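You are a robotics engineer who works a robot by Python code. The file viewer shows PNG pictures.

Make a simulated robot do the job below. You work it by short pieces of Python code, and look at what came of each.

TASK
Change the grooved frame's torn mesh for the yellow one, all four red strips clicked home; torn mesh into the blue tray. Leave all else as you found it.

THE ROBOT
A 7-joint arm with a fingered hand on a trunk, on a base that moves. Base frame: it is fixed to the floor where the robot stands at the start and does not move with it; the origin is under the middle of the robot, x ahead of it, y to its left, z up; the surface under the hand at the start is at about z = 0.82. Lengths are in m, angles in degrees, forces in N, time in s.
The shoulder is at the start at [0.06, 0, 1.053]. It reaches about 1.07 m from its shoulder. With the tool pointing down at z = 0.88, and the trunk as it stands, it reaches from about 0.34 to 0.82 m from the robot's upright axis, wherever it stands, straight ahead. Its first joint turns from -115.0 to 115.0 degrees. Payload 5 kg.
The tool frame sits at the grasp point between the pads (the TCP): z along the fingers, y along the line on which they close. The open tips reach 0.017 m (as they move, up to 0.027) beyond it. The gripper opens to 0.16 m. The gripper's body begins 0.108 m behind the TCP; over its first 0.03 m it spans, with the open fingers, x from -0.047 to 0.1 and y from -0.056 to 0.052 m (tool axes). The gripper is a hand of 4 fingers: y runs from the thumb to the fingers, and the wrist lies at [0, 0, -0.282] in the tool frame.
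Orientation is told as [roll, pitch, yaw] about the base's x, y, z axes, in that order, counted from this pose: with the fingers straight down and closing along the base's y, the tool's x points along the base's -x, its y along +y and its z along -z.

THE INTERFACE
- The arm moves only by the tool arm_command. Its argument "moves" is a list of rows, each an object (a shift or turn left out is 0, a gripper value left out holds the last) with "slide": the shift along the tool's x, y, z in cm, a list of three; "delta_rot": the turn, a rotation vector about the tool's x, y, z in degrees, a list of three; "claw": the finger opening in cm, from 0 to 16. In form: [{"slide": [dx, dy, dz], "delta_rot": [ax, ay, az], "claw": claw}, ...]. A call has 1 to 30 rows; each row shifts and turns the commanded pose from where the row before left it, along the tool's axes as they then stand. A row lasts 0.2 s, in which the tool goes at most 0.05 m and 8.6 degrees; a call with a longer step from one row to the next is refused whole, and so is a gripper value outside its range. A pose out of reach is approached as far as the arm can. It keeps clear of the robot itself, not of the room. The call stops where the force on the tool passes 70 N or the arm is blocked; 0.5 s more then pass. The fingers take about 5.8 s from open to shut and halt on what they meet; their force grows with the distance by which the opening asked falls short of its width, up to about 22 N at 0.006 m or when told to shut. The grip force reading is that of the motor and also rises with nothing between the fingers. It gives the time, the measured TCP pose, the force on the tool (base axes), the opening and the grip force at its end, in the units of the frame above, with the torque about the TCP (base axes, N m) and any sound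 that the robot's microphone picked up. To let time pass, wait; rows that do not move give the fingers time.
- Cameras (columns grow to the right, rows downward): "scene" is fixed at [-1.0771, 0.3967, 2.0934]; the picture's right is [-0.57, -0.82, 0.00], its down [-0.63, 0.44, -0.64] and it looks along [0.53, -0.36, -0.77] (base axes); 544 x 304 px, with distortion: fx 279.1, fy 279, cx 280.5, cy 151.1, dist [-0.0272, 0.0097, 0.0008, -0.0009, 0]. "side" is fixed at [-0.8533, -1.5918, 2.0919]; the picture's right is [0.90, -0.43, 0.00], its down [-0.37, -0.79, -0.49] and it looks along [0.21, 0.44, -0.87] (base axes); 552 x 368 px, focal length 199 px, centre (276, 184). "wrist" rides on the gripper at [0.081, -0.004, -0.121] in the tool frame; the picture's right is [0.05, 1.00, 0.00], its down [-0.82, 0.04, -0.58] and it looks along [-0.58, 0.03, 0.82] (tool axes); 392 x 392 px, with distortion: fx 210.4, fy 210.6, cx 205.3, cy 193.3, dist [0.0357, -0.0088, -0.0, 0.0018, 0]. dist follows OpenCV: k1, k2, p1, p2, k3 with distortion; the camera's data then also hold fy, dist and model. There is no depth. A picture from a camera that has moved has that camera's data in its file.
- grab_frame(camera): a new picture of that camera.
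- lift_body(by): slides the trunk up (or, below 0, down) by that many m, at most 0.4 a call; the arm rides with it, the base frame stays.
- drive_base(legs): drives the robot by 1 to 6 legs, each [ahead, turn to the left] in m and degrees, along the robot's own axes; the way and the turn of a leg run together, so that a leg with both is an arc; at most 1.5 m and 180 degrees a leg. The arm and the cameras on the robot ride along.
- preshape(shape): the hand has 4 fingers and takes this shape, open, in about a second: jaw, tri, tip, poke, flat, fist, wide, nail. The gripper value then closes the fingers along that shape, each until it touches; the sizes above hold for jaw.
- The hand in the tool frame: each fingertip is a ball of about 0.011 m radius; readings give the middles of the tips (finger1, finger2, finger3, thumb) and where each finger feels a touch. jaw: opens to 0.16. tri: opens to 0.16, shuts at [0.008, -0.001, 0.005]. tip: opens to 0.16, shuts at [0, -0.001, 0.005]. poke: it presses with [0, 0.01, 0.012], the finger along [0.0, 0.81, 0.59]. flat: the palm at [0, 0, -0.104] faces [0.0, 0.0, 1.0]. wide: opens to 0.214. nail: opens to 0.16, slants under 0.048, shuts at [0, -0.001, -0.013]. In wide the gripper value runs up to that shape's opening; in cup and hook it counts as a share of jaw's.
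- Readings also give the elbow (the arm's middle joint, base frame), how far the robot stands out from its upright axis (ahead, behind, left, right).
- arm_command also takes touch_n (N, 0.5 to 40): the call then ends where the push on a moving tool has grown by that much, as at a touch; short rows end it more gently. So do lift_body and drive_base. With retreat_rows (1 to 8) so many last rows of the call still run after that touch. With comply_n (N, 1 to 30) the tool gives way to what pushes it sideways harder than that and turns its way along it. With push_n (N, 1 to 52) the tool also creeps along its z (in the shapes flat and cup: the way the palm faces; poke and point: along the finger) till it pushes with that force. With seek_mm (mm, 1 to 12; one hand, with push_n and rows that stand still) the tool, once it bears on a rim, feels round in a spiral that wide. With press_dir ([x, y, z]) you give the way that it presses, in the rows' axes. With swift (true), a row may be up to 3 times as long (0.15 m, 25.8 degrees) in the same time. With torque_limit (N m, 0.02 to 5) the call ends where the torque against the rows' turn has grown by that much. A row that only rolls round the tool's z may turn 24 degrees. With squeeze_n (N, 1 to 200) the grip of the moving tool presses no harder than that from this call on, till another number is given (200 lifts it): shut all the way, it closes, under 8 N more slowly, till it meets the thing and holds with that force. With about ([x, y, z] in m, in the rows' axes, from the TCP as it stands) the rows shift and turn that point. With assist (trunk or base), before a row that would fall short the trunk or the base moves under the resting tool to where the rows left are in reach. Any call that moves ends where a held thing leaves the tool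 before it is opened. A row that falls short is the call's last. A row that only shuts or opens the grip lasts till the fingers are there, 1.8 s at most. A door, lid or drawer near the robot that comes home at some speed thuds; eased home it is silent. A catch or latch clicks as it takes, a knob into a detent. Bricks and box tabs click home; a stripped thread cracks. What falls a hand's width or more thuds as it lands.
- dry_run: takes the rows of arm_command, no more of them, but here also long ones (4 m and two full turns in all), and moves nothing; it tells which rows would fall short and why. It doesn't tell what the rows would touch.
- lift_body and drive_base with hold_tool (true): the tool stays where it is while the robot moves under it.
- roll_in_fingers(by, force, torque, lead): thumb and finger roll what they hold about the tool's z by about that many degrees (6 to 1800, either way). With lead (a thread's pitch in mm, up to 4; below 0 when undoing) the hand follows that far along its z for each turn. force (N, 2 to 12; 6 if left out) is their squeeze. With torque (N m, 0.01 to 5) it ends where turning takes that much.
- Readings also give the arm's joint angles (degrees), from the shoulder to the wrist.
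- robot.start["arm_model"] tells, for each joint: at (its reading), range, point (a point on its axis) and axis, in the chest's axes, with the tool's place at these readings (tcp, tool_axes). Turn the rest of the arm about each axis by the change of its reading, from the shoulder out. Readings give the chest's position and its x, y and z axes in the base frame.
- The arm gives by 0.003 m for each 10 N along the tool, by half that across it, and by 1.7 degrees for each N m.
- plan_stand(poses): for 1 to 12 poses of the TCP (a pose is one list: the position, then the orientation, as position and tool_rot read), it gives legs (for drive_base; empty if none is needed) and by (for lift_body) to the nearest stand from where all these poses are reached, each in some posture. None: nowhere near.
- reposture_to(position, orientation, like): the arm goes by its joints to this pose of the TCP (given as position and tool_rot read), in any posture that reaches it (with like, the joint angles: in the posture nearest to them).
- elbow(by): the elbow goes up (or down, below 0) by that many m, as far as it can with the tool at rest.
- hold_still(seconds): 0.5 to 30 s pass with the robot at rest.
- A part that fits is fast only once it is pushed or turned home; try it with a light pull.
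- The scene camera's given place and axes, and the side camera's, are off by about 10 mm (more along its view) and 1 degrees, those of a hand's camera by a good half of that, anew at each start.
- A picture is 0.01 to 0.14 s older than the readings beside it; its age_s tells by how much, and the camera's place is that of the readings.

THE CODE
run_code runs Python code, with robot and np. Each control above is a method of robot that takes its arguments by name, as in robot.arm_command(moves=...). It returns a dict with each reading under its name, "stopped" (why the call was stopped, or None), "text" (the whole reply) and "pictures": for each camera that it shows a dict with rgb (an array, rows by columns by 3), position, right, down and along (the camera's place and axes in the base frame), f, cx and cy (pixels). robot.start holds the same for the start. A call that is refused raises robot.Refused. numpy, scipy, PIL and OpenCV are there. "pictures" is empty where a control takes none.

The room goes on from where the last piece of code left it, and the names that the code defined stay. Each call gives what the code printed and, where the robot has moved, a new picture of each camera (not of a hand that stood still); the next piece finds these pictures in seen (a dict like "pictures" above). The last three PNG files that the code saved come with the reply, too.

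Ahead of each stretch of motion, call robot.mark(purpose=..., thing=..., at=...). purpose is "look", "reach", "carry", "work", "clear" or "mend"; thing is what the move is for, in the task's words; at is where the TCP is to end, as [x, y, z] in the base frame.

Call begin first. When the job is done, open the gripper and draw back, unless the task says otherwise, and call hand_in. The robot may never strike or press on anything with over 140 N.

Request:
begin()

```text
The code runs in /workdir/runs/start0.
clock: 0.0
position: [0.4181, 0.3504, 0.9645]
tool_rot: [0.0, 0.0, 0.0]
wrist_force: [-0.1, 0.0, -0.3]
wrist_torque: [0.01, 0.04, 0.01]
gripper_width: 0.1599
gripper_force: 0.0
shape: jaw
fingertips: [[0.0301, 0.0907, 0.0066], [-0.0005, 0.0903, 0.007], [-0.03, 0.0887, 0.007], [-0.0006, -0.0917, 0.0039]]
joint angles: [-23.5, 17.0, 24.5, 105.2, -27.3, 69.9, -58.2]
elbow: [0.1879, 0.0753, 1.4161]
trunk travel left (down, up): [-0.662, 0.328]
robot x, y, heading: [0.0018, -0.001, 0.1]
stands out: [0.482, 0.302, 0.452, 0.345]
chest position: [-0.0005, 0.0003, 1.0533]
chest axes: [[1.0, 0.0, 0.0], [0.0, 1.0, -0.0002], [0.0, 0.0002, 1.0]]
at 0 s; pictures: scene, wrist, side
```

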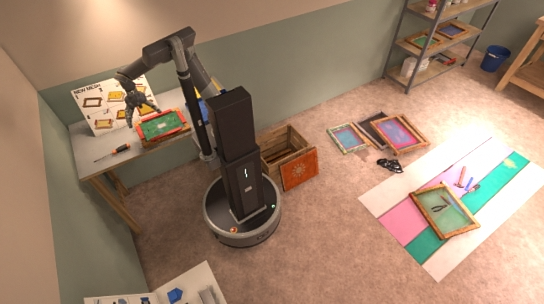

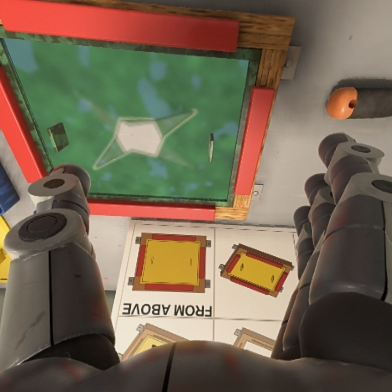

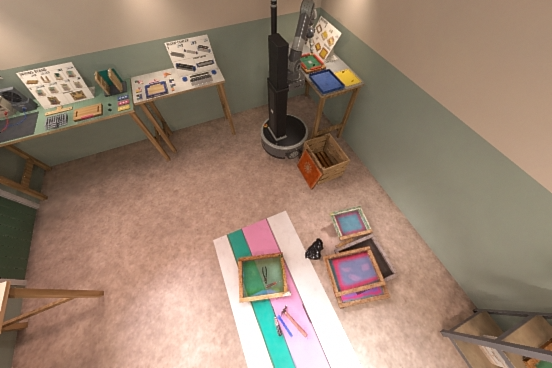

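```python
from PIL import Image
import cv2
print(robot.start.keys())
P=robot.start['pictures']
for k,v in P.items(): print(k,{a:b for a,b in v.items() if a!='rgb'})
def up(rgb,name,box=None,s=4):
    im=Image.fromarray(rgb)
    if box: im=im.crop(box)
    im=im.resize((int(im.width*s),int(im.height*s)),Image.LANCZOS); im.save(name)
up(P['scene']['rgb'],'a.png',(60,50,240,190),7)
up(P['side']['rgb'],'b.png',(270,0,380,110),9)
up(P['wrist']['rgb'],'c.png',None,3)
print(robot.start['arm_model'])
```

```text
dict_keys(['stopped', 'text', 'clock', 'position', 'tool_rot', 'wrist_force', 'wrist_torque', 'gripper_width', 'gripper_force', 'shape', 'fingertips', 'joint angles', 'elbow', 'trunk travel left (down, up)', 'robot x, y, heading', 'stands out', 'chest position', 'chest axes', 'pictures', 'arm_model'])
scene {'position': array([-1.0771,  0.3967,  2.0934]), 'right': array([-0.5696, -0.8219,  0.    ]), 'down': array([-0.6318,  0.4379, -0.6396]), 'along': array([ 0.5257, -0.3643, -0.7687]), 'f': 279.1, 'cx': 280.5, 'cy': 151.1, 'fy': 279.0, 'dist': array([-0.0272,  0.0097,  0.0008, -0.0009,  0.    ]), 'model': 'radial', 'age_s': 0.121}
wrist {'position': array([0.3387, 0.3458, 1.0865]), 'right': array([-0.0506,  0.9988,  0.0012]), 'down': array([0.8156, 0.0406, 0.5773]), 'along': array([ 0.5765,  0.0302, -0.8165]), 'f': 210.4, 'cx': 205.3, 'cy': 193.3, 'fy': 210.6, 'dist': array([ 0.0357, -0.0088, -0.    ,  0.0018,  0.    ]), 'model': 'radial', 'age_s': 0.035}
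side {'position': array([-0.8533, -1.5918,  2.0919]), 'right': array([ 0.9033, -0.429 ,  0.    ]), 'down': array([-0.3741, -0.7877, -0.4895]), 'along': array([ 0.21  ,  0.4422, -0.872 ]), 'f': 198.9, 'cx': 276.0, 'cy': 184.0, 'age_s': 0.07}
{'at': [-23.47, 16.98, 24.46, 105.21, -27.33, 69.92, -58.19], 'range': [[-112.0, 112.0], [-18.0, 155.0], [-147.0, 147.0], [2.0, 147.0], [-164.0, 164.0], [-164.0, 164.0], [-172.0, 172.0]], 'point': [[0.06, -0.0002, -0.0999], [0.06, -0.0002, 0.0001], [0.091, 0.0133, 0.1111], [0.1886, 0.0735, 0.3596], [0.2735, 0.1698, 0.3295], [0.4181, 0.3491, 0.1939], [0.4181, 0.3492, 0.1239]], 'axis': [[0.0, 0.0002, -1.0], [-0.3983, 0.9172, 0.0001], [0.2678, 0.1162, 0.9565], [-0.7259, 0.6771, 0.121], [0.5411, 0.6707, -0.5073], [-0.4566, 0.736, -0.4998], [0.0, 0.0004, -1.0]], 'slides': [False, False, False, False, False, False, False], 'tcp': [0.4181, 0.3493, -0.0878], 'tool_axes': [[-1.0, -0.0001, 0.0], [-0.0001, 1.0, 0.0004], [0.0, 0.0004, -1.0]]}
at 0 s; pictures: a.png, b.png, c.png
```

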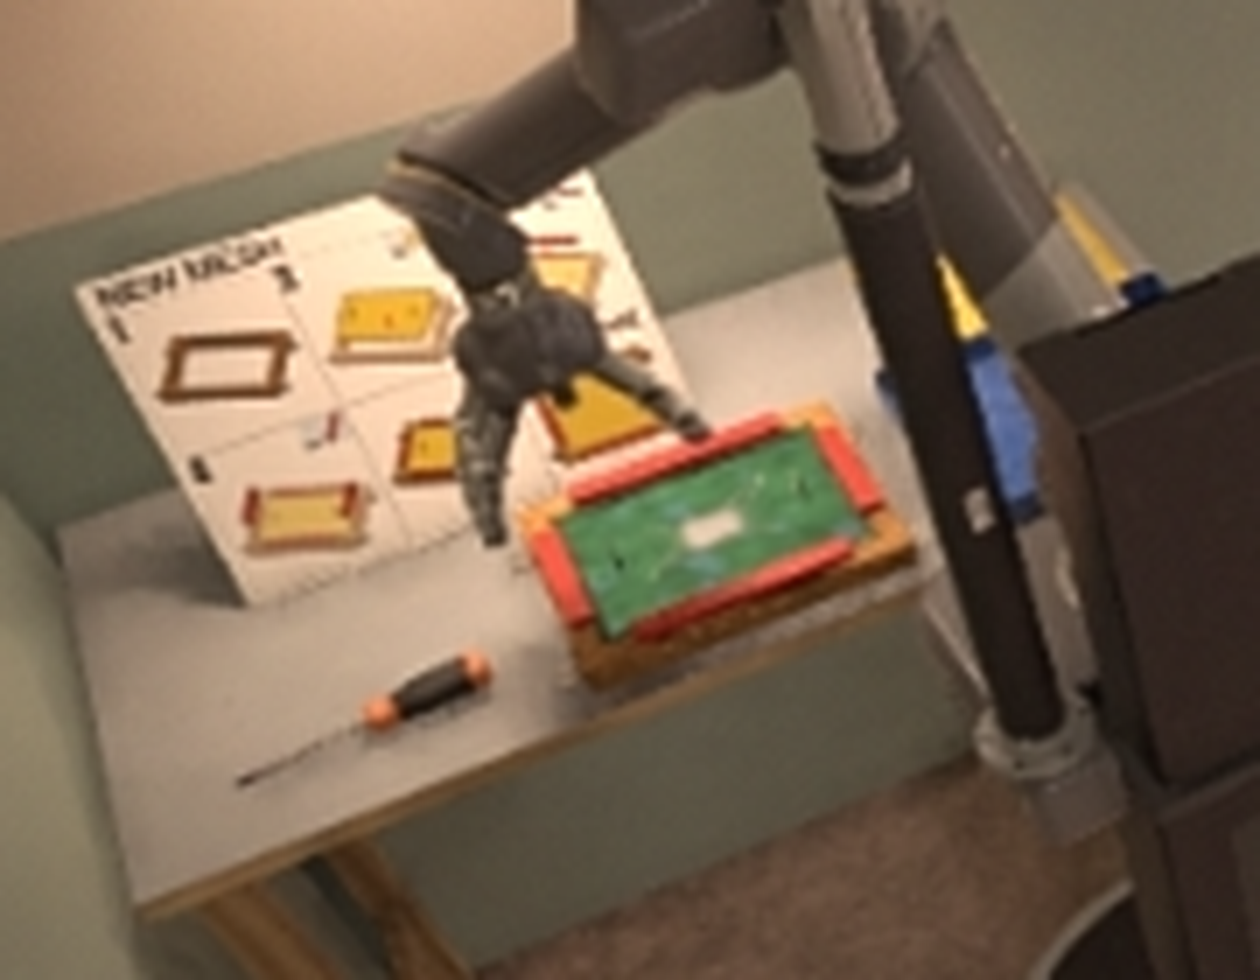

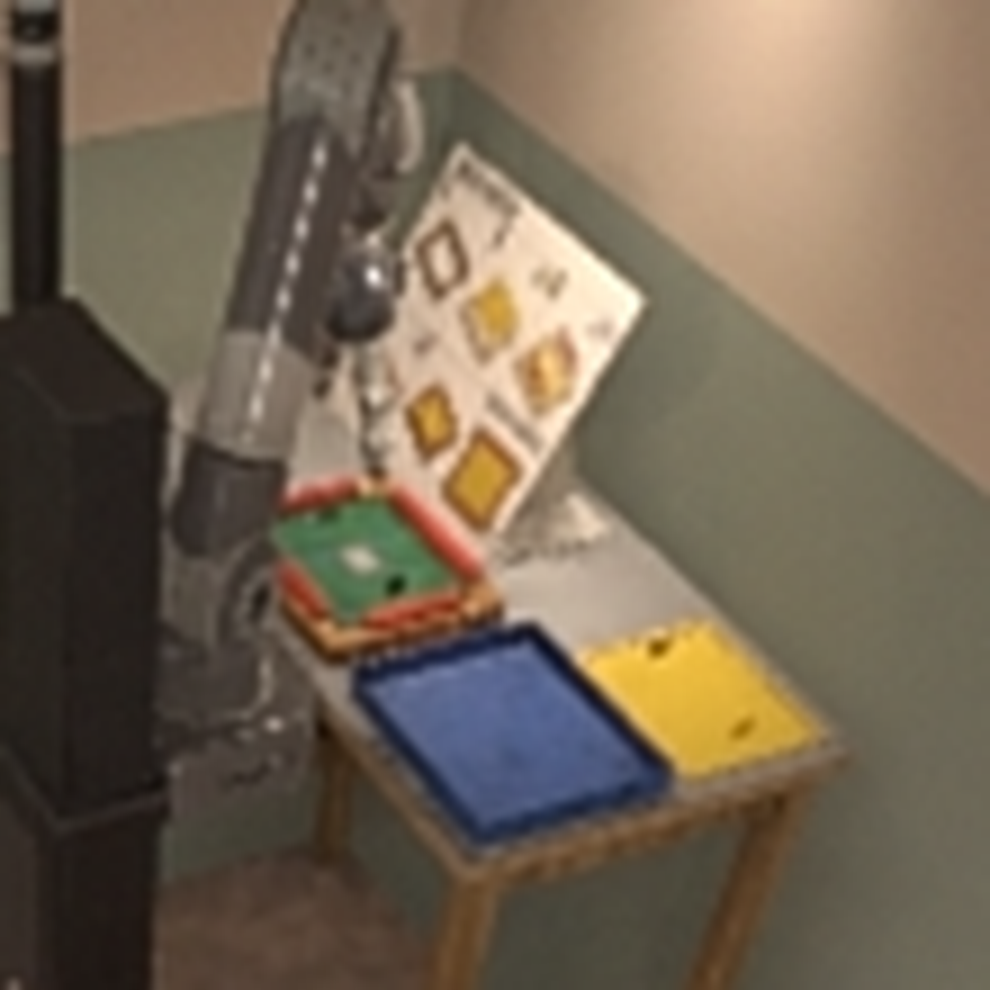

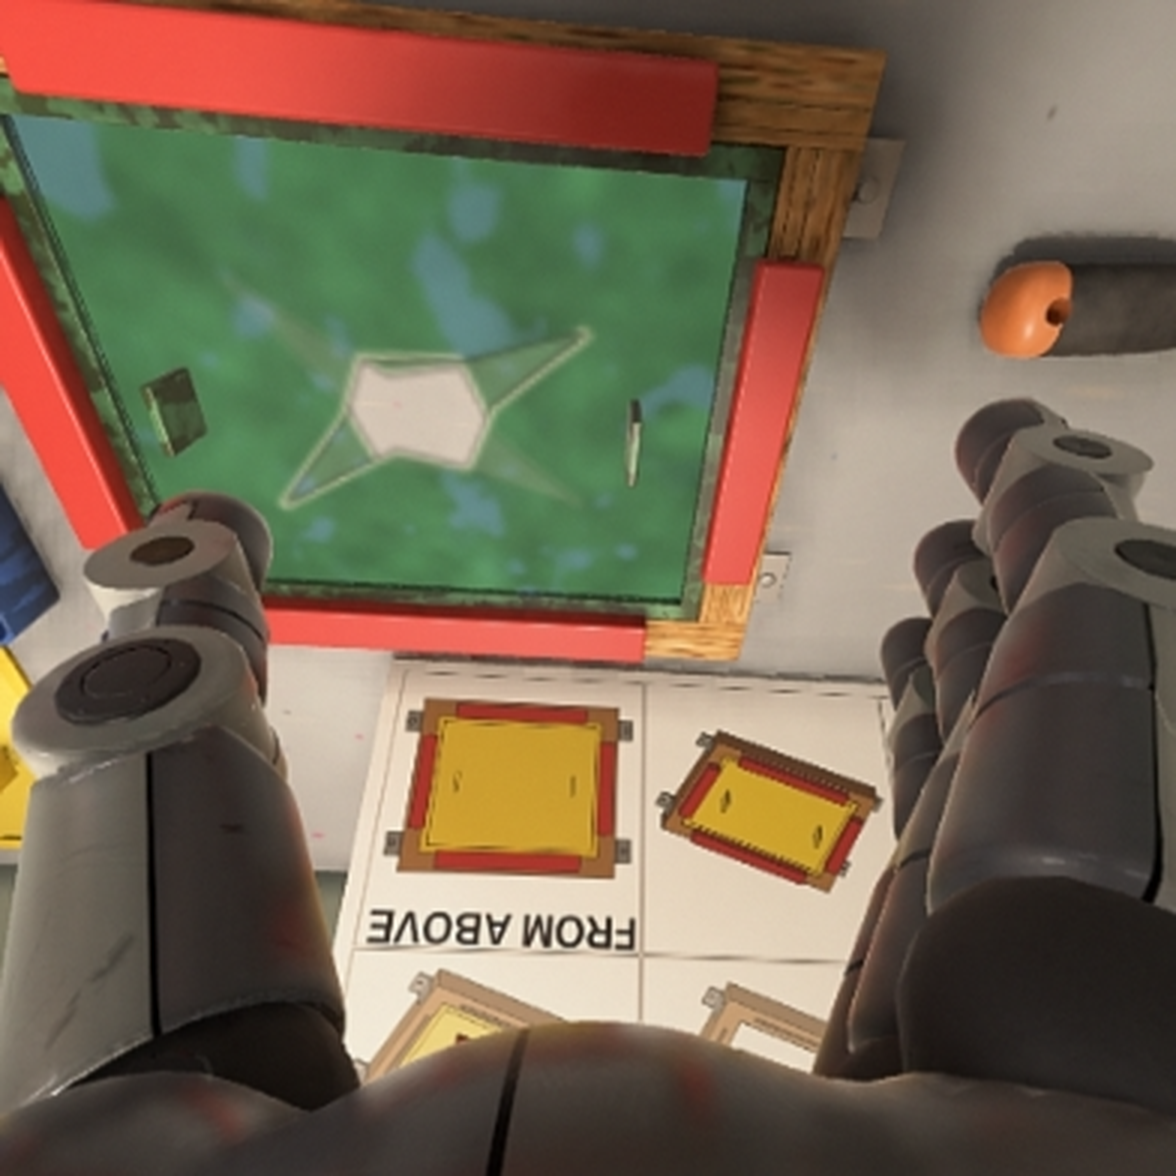

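```python
def K(c): return np.array([[c['f'],0,c['cx']],[0,c.get('fy',c['f']),c['cy']],[0,0,1.]])
def D(c): return np.array(c.get('dist',np.zeros(5)),float)
def Rc(c): return np.array([c['right'],c['down'],c['along']]).T
def ray(c,u,v):
    p=cv2.undistortPoints(np.array([[[u,v]]],float),K(c),D(c))[0,0]
    d=Rc(c)@np.array([p[0],p[1],1]); return np.array(c['position']),d/np.linalg.norm(d)
def onz(c,u,v,z):
    o,d=ray(c,u,v); return o+d*(z-o[2])/d[2]
def proj(c,X):
    X=np.atleast_2d(X).astype(float); q=(X-c['position'])@Rc(c)
    return cv2.projectPoints(q.reshape(-1,1,3),np.zeros(3),np.zeros(3),K(c),D(c))[0].reshape(-1,2)
def tri(obs):
    A=np.zeros((3,3));b=np.zeros(3);L=[]
    for c,u,v in obs:
        o,d=ray(c,u,v);M=np.eye(3)-np.outer(d,d);A+=M;b+=M@o;L.append((o,M))
    X=np.linalg.solve(A,b); return X,[round(float(np.linalg.norm(M@(X-o))),4) for o,M in L]
def ortho(c,z,xr,yr,res=0.0005,name=None,grid=0.02):
    xs=np.arange(xr[1],xr[0],-res); ys=np.arange(yr[1],yr[0],-res)
    X,Y=np.meshgrid(xs,ys,indexing='ij')
    pts=np.stack([X.ravel(),Y.ravel(),np.full(X.size,z)],1)
    q=(pts-c['position'])@Rc(c)
    x=q[:,0]/q[:,2];y=q[:,1]/q[:,2];r2=x*x+y*y;k=D(c)
    f=1+k[0]*r2+k[1]*r2*r2
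    xd=x*f+2*k[2]*x*y+k[3]*(r2+2*x*x); yd=y*f+k[2]*(r2+2*y*y)+2*k[3]*x*y
    u=xd*c['f']+c['cx'];v=yd*c.get('fy',c['f'])+c['cy']
    bad=(q[:,2]<=0)|(r2>3.5);u[bad]=-10;v[bad]=-10
    im=cv2.remap(c['rgb'],u.reshape(X.shape).astype(np.float32),v.reshape(X.shape).astype(np.float32),cv2.INTER_CUBIC)
    im=np.ascontiguousarray(im)
    if grid:
        for gx in np.arange(np.ceil(xr[0]/grid)*grid,xr[1],grid):
            r=int(round((xr[1]-gx)/res)); cv2.line(im,(0,r),(14,r),(255,255,255),1); cv2.putText(im,'%.2f'%gx,(16,r+4),0,0.4,(0,255,255),1)
            for gy in np.arange(np.ceil(yr[0]/grid)*grid,yr[1],grid):
                cc=int(round((yr[1]-gy)/res)); cv2.circle(im,(cc,r),1,(0,255,255),-1)
        for gy in np.arange(np.ceil(yr[0]/grid)*grid,yr[1],grid):
            cc=int(round((yr[1]-gy)/res)); cv2.line(im,(cc,0),(cc,14),(255,255,255),1); cv2.putText(im,'%.2f'%gy,(cc-15,26),0,0.4,(0,255,255),1)
    if name: Image.fromarray(im).save(name)
    return im
np.set_printoptions(precision=4,suppress=True)
W0=P['wrist'];S0=P['scene'];D0=P['side']
sc=lambda x,y:(S0,60+x/7-.5,50+y/7-.5)
sd=lambda x,y:(D0,270+x/9-.5,y/9-.5)
wr=lambda x,y:(W0,x/3-.5,y/3-.5)
print('hole',tri([sc(712,527),sd(360,558),wr(417,412)]))
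print('far left corner',tri([sc(520,510),wr(738,658)]))
print('near left corner',tri([sc(585,660),wr(886,52)]))
print('far strip left',tri([sc(570,490),wr(644,640)]))
print('handle',tri([sc(478,668),wr(1020,310)]))
print('bracket',tri([sc(568,686),wr(868,187)]),tri([sc(520,570),wr(767,578)]))
print('poster TL',tri([sc(75,287),sd(460,145)]),'TR',tri([sc(585,165),sd(646,298)]))
print('far right corner',tri([sc(828,402),sd(500,598)]))
print('near right corner',tri([sc(915,538),sd(335,642)]))
for n,p in dict(trayA=(355,680),trayB=(530,620),trayC=(675,775),trayD=(480,840),yA=(580,655),yB=(710,620),yC=(820,735),yD=(685,780),tabA=(660,648),tabB=(742,730),t1=(465,875),t2=(848,752)).items():
    print(n,onz(*sd(*p),0.80))
ortho(W0,0.82,(0.30,0.65),(0.0,0.5),name='a.png')
ortho(D0,0.80,(0.25,0.95),(-0.4,0.8),res=0.001,name='b.png',grid=0.05)
ortho(S0,0.80,(0.25,0.95),(-0.4,0.8),res=0.001,name='c.png',grid=0.05)
```

```text
hole (array([0.4348, 0.2844, 0.83  ]), [0.0257, 0.0156, 0.0162])
far left corner (array([0.6397, 0.4463, 0.7455]), [0.003, 0.003])
near left corner (array([0.3172, 0.4405, 0.8176]), [0.0088, 0.0088])
far strip left (array([0.6355, 0.3875, 0.7423]), [0.0077, 0.0077])
handle (array([0.3973, 0.5294, 0.7873]), [0.0034, 0.0034])
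bracket (array([0.3569, 0.465 , 0.7602]), [0.0092, 0.0092]) (array([0.5989, 0.4697, 0.7066]), [0.0006, 0.0006])
poster TL (array([0.7719, 0.6749, 1.0546]), [0.0149, 0.0149]) TR (array([0.7483, 0.2502, 1.0424]), [0.0326, 0.0326])
far right corner (array([0.5508, 0.1457, 0.8198]), [0.019, 0.019])
near right corner (array([0.3225, 0.1505, 0.8215]), [0.0203, 0.0203])
trayA [0.3544 0.1252 0.8   ]
trayB [0.6099 0.139  0.8   ]
trayC [ 0.5951 -0.1886  0.8   ]
trayD [ 0.3319 -0.191   0.8   ]
yA [0.6252 0.052  0.8   ]
yB [0.8096 0.0441 0.8   ]
yC [ 0.7908 -0.1996  0.8   ]
yD [ 0.6001 -0.2011  0.8   ]
tabA [0.7208 0.0223 0.8   ]
tabB [ 0.7143 -0.1529  0.8   ]
t1 [ 0.2854 -0.2346  0.8   ]
t2 [ 0.8005 -0.2394  0.8   ]
at 0 s; pictures: a.png, b.png, c.png
```

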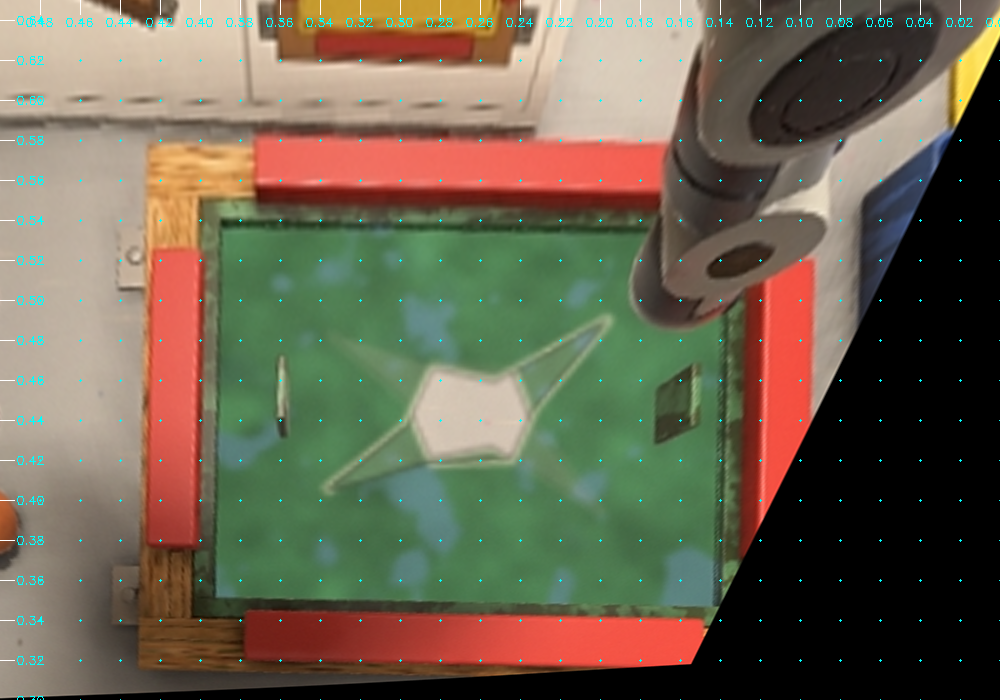

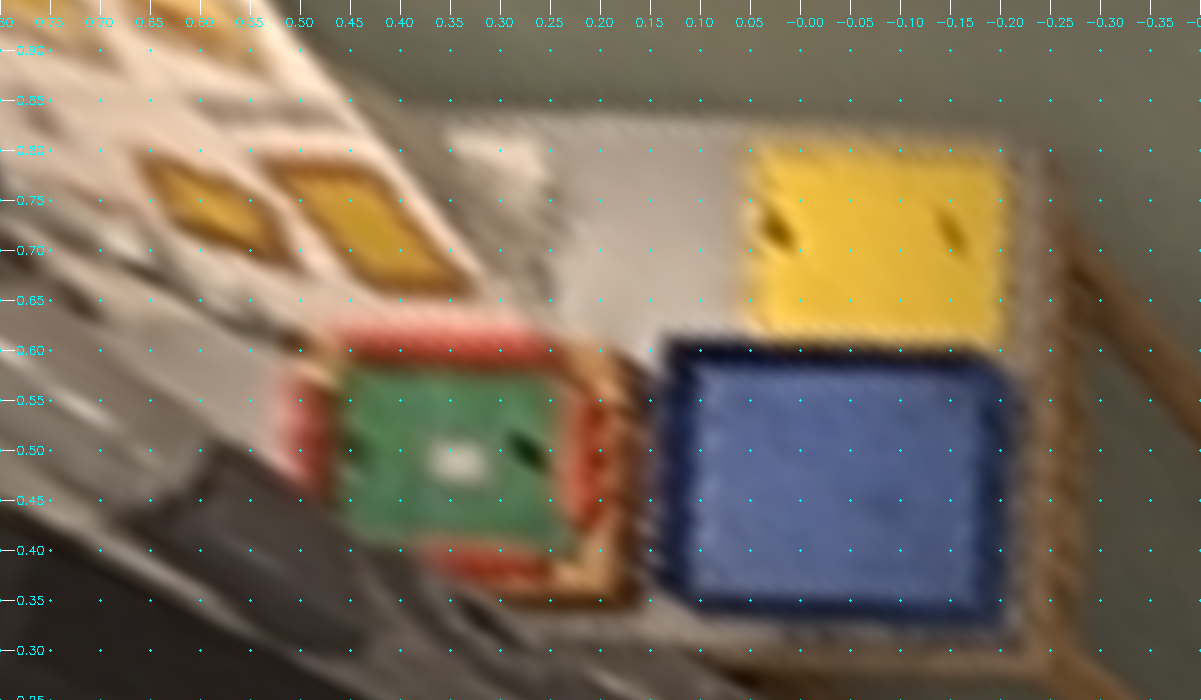

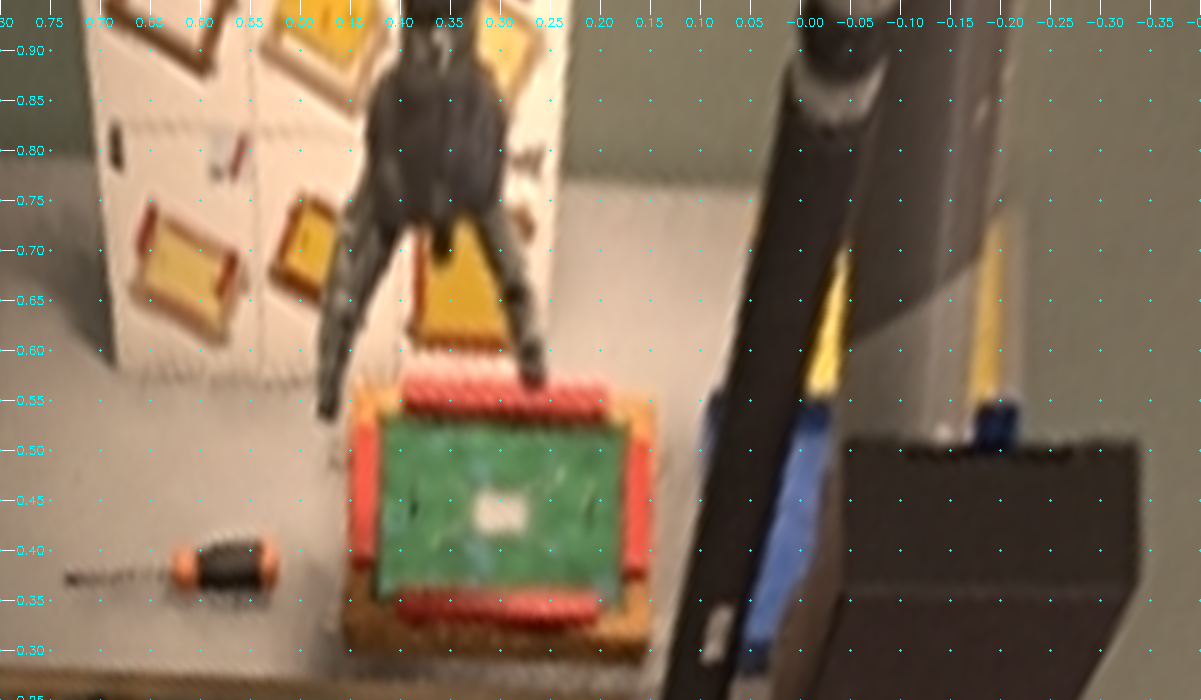

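```python
from scipy.spatial.transform import Rotation as Ro, Slerp
R0=np.diag([-1.,1,-1])
def Rm(rpy): return Ro.from_euler('xyz',rpy,degrees=True).as_matrix()@R0
last=dict(robot.start)
shots=[]
def show(r,keys=('clock','position','tool_rot','wrist_force','wrist_torque','gripper_width','gripper_force','stopped')):
    print(r['text'])
def keep(r,tag=''):
    global last
    last=r
    if r.get('pictures') and 'wrist' in r['pictures']:
        shots.append(dict(tag=tag,cam=r['pictures']['wrist'],pos=np.array(r['position']),rot=np.array(r['tool_rot']),tips=np.array(r['fingertips']),all=r['pictures']))
    return r
keep(last,'start')
def rows_for(wps,claw=None,step=0.03,astep=7.5,p0=None,R_0=None):
    """wps: list of (pos, rpy[, claw[, step]])"""
    p=np.array(last['position'] if p0 is None else p0,float); R=Rm(last['tool_rot']) if R_0 is None else R_0
    rows=[]
    for w in wps:
        q=np.array(w[0],float); Q=Rm(w[1]); cl=w[2] if len(w)>2 and w[2] is not None else claw
        st=w[3] if len(w)>3 else step
        rv=Ro.from_matrix(R.T@Q).as_rotvec()
        n=int(max(1,np.ceil(np.linalg.norm(q-p)/st-1e-6),np.ceil(np.degrees(np.linalg.norm(rv))/astep-1e-6)))
        for i in range(n):
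            row=dict(slide=[float(a) for a in R.T@(q-p)/n*100],delta_rot=[float(a) for a in np.degrees(rv/n)])
            if cl is not None: row['claw']=float(cl)
            rows.append(row); R=R@Ro.from_rotvec(rv/n).as_matrix()
        p=q
    return rows
def go(wps,claw=None,step=0.03,astep=7.5,tag='',**kw):
    rows=rows_for(wps,claw,step,astep)
    r=keep(robot.arm_command(moves=rows,**kw),tag); print(r['text']); return r
robot.mark(purpose='reach',thing='left short red strip',at=[0.44,0.405,0.865])
r=go([((0.44,0.405,0.925),(0,0,0))],claw=10,step=0.008,tag='overL')
print(r['pictures'].keys())
up(shots[-1]['cam']['rgb'],'a.png',None,3)
```

```text
clock: 2.4
position: [0.4405, 0.4036, 0.9261]
tool_rot: [0.0, 0.0, 0.0]
wrist_force: [0.1, 0.8, 0.0]
wrist_torque: [-0.01, 0.01, 0.0]
gripper_width: 0.0985
gripper_force: 0.1
shape: jaw
fingertips: [[0.0294, 0.0604, 0.0063], [-0.0002, 0.0608, 0.0064], [-0.0299, 0.0599, 0.0059], [-0.0006, -0.0633, 0.0057]]
joint angles: [-28.6, 27.3, 23.5, 97.0, -31.2, 68.5, -52.5]
elbow: [0.2339, 0.1125, 1.3794]
joints allow a turn about the tool's z of: [340.0, -130.0]
trunk travel left (down, up): [-0.662, 0.328]
robot x, y, heading: [0.0018, -0.001, 0.1]
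stands out: [0.506, 0.302, 0.495, 0.345]
chest position: [-0.0006, 0.0002, 1.0533]
chest axes: [[1.0, 0.0, 0.0001], [0.0, 1.0, 0.0], [-0.0001, 0.0, 1.0]]
dict_keys([])
at 2 s; pictures: scene, wrist, side, a.png
```

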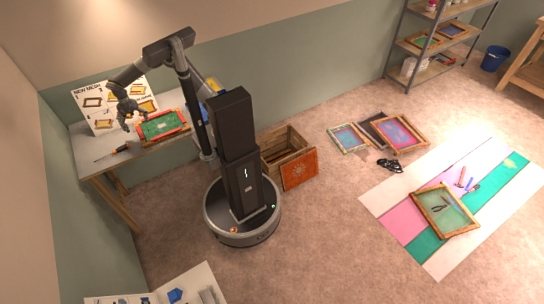

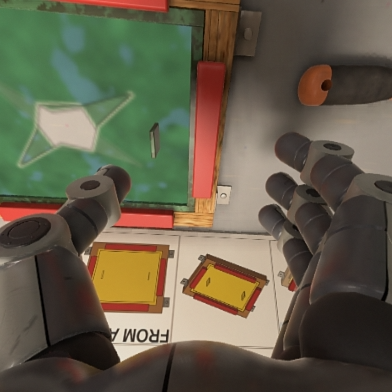

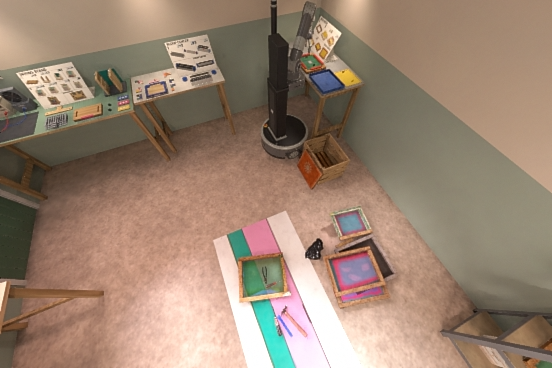

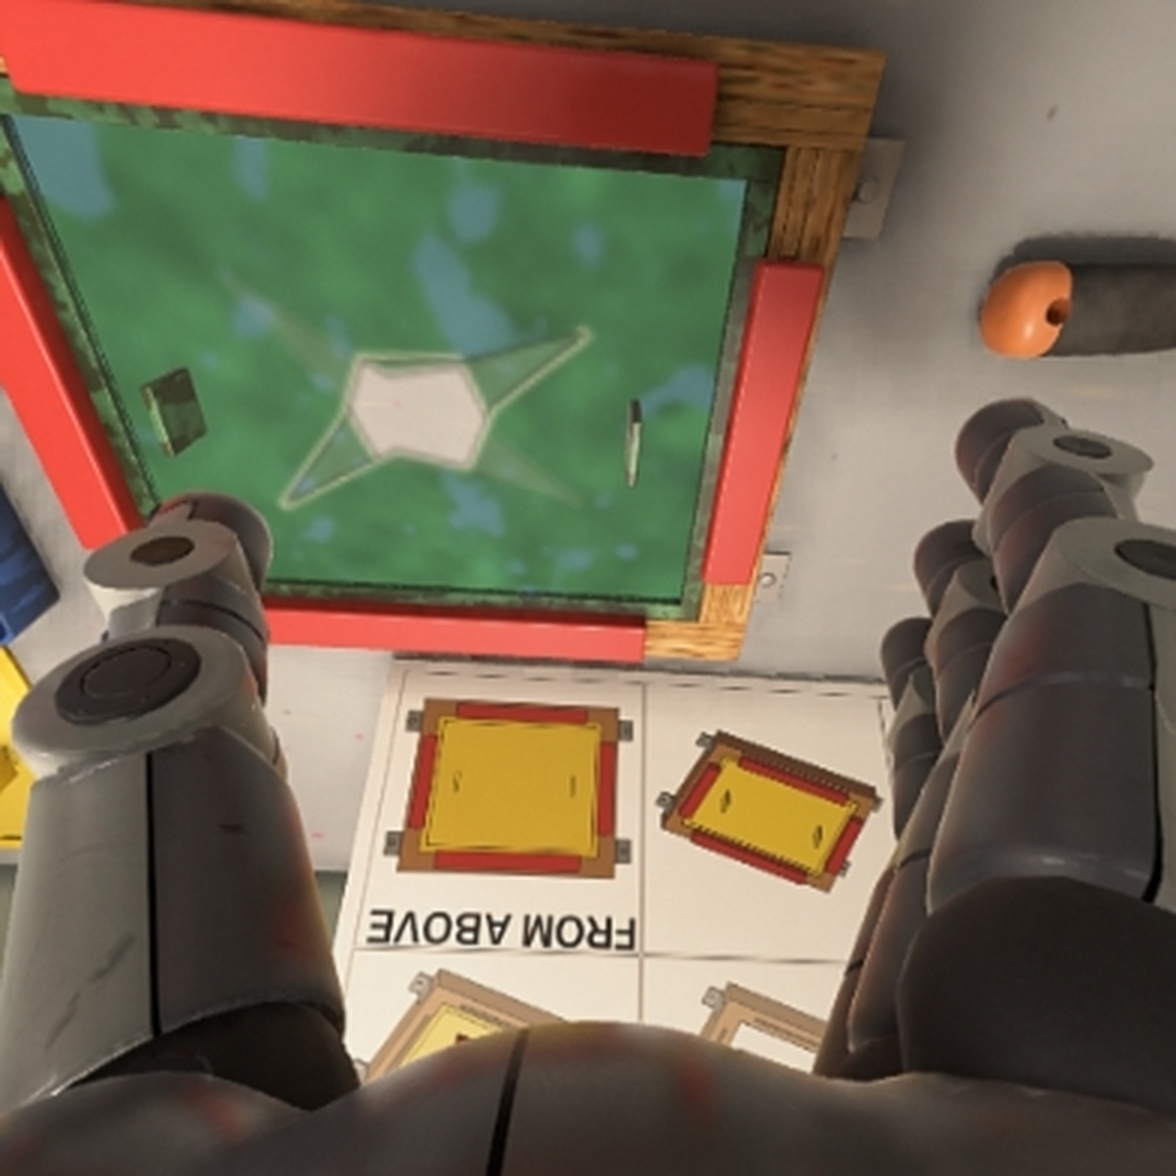

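```python
def snap(tag):
    g=robot.grab_frame(camera='wrist')
    c=g['pictures']['wrist']
    shots.append(dict(tag=tag,cam=c,pos=np.array(last['position']),rot=np.array(last['tool_rot']),tips=np.array(last['fingertips'])))
    return c
W1=snap('overL')
print({a:b for a,b in W1.items() if a!='rgb'})
up(W1['rgb'],'a.png',None,3)
up(W1['rgb'],'b.png',(140,0,280,240),5)
up(W0['rgb'],'c.png',(180,0,320,240),5)
```

```text
{'position': array([0.3592, 0.4007, 1.0457]), 'right': array([-0.0517,  0.9987, -0.001 ]), 'down': array([0.816 , 0.0428, 0.5765]), 'along': array([ 0.5758,  0.029 , -0.8171]), 'f': 210.4, 'cx': 205.3, 'cy': 193.3, 'fy': 210.6, 'dist': array([ 0.0357, -0.0088, -0.    ,  0.0018,  0.    ]), 'model': 'radial', 'age_s': 0.049}
at 2 s; pictures: a.png, b.png, c.png
```

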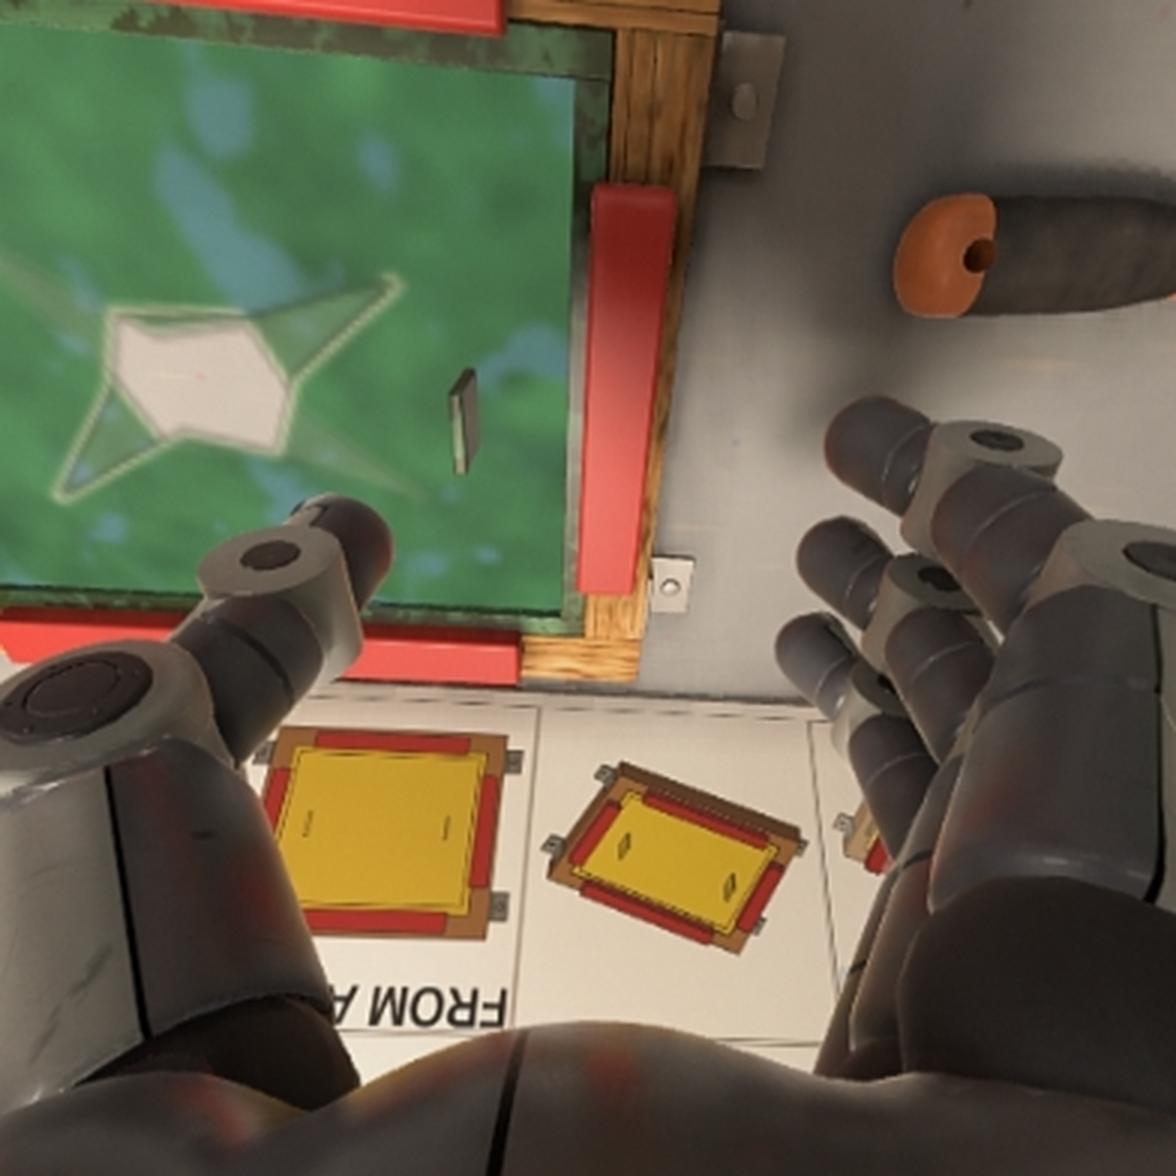

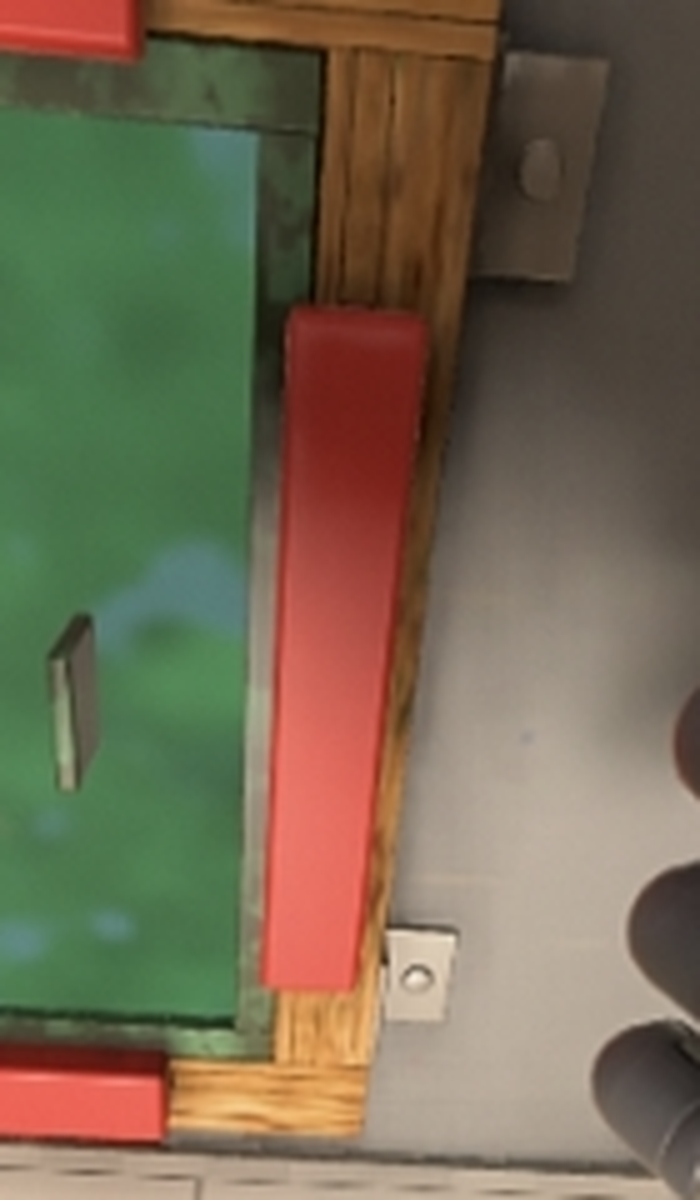

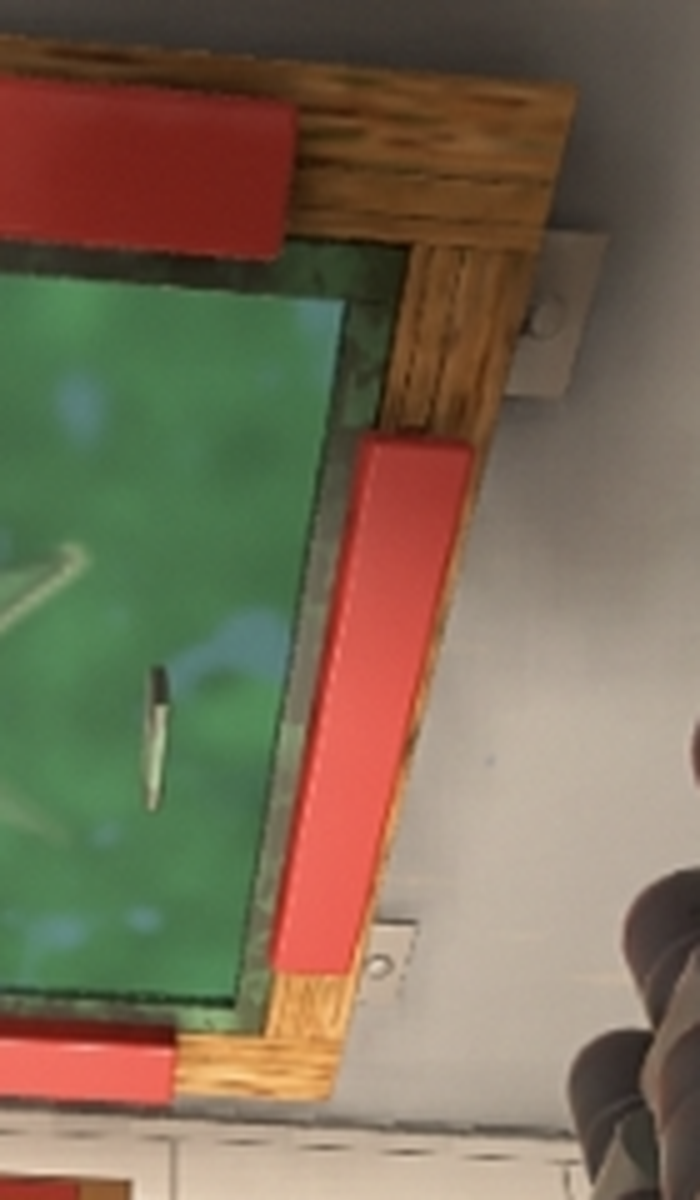

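```python
a0=lambda x,y:(W0,180+x/5-.5,y/5-.5)
a1=lambda x,y:(W1,140+x/5-.5,y/5-.5)
w1=lambda x,y:(W1,x/3-.5,y/3-.5)
F={'strip far out top':(a0(348,975),a1(355,990)),
'strip far in top':(a0(280,971),a1(263,988)),
'strip near out top':(a0(475,447),a1(428,322)),
'frame far left':(a0(331,1099),a1(362,1135)),
'mesh near left':(a0(410,243),a1(324,50)),
'mesh far left':(a0(265,1036),a1(273,1062)),
'mesh inner near left':(a0(344,299),a1(258,130)),
'mesh inner far left':(a0(236,1000),a1(238,1019)),
'frame joint':(a0(538,251),a1(497,62)),
'screw near':(a0(543,316),a1(541,170)),
'screw far':(a0(378,966),a1(417,977)),
'bracket near corner':(a0(608,234),a1(610,58)),
'bracket near corner2':(a0(567,398),a1(572,281)),
'bracket far corner':(a0(418,924),a1(458,931)),
'table spot':(a0(490,761),a1(528,738)),
'tab far top':(a0(151,810),a1(67,790)),
'tab near top':(a0(160,705),a1(59,659)),
'tab near bot':(a0(157,666),a1(84,615)),
'far strip left far top':(a0(173,1105),a1(164,1143)),
'far strip left near top':(a0(176,1046),a1(164,1076)),
'near strip left in top':(a0(280,261),a1(138,60)),
'tear tip':(wr(587,333),w1(393,283)),
'tear tip2':(wr(285,502),w1(61,497)),
'spot hole':(wr(397,404),w1(201,376)),
'sd hole':(wr(1058,314),w1(979,256))}
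for k,v in F.items(): print(k,*tri(v))
# tips overlay
for s,nm in zip(shots[:2],'ab'):
    c=s['cam'];R=Rm(s['rot']);T=s['pos']+s['tips']@R.T
    im=np.array(Image.fromarray(c['rgb']).resize((392*4,392*4),Image.LANCZOS))
    for t in T:
        d=t-c['position'];L=np.linalg.norm(d);d/=L
        e1=np.cross(d,[0,0,1]);e1/=np.linalg.norm(e1);e2=np.cross(d,e1)
        pts=[t+0.011*(np.cos(a)*e1+np.sin(a)*e2) for a in np.linspace(0,6.28,40)]
        for u,v in proj(c,np.array(pts)): cv2.circle(im,(int((u+.5)*4),int((v+.5)*4)),1,(0,255,255),-1)
    Image.fromarray(im[400:1100]).save(nm+'.png')
    print((c['position']-s['pos'])@R)
```

```text
strip far out top [0.5016 0.4139 0.8529] [0.0009, 0.0009]
strip far in top [0.4947 0.3933 0.8626] [0.0006, 0.0006]
strip near out top [0.372  0.416  0.8562] [0.0005, 0.0005]
frame far left [0.5561 0.4196 0.8429] [0.0005, 0.0005]
mesh near left [0.3407 0.3986 0.8452] [0.0001, 0.0001]
mesh far left [0.5297 0.3955 0.846 ] [0.0007, 0.0007]
mesh inner near left [0.3499 0.3889 0.8396] [0.0003, 0.0003]
mesh inner far left [0.5205 0.3864 0.8411] [0.0007, 0.0007]
frame joint [0.3408 0.4236 0.8429] [0.0003, 0.0003]
screw near [0.352  0.4358 0.8183] [0.0005, 0.0005]
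screw far [0.5211 0.4323 0.8196] [0.0009, 0.0009]
bracket near corner [0.3376 0.4439 0.8212] [0.0004, 0.0004]
bracket near corner2 [0.3666 0.443  0.8246] [0.0002, 0.0002]
bracket far corner [0.5049 0.441  0.8207] [0.0006, 0.0006]
table spot [0.4542 0.4513 0.816 ] [0.0006, 0.0006]
tab far top [0.4473 0.3566 0.8682] [0.0006, 0.0006]
tab near top [0.4233 0.3571 0.8663] [0.0004, 0.0004]
tab near bot [0.4229 0.357  0.8428] [0.0004, 0.0004]
far strip left far top [0.5473 0.3694 0.8577] [0.0007, 0.0007]
far strip left near top [0.5301 0.3692 0.852 ] [0.0005, 0.0005]
near strip left in top [0.3441 0.3735 0.8558] [0.0002, 0.0002]
tear tip [0.3981 0.3381 0.8476] [0.0002, 0.0002]
tear tip2 [0.4756 0.21   0.8436] [0.0, 0.0]
spot hole [0.4391 0.2554 0.817 ] [0.0005, 0.0005]
sd hole [0.3824 0.4964 0.8583] [0.0005, 0.0005]
[ 0.0794 -0.0046 -0.122 ]
[ 0.0813 -0.0029 -0.1196]
at 2 s; pictures: a.png, b.png
```

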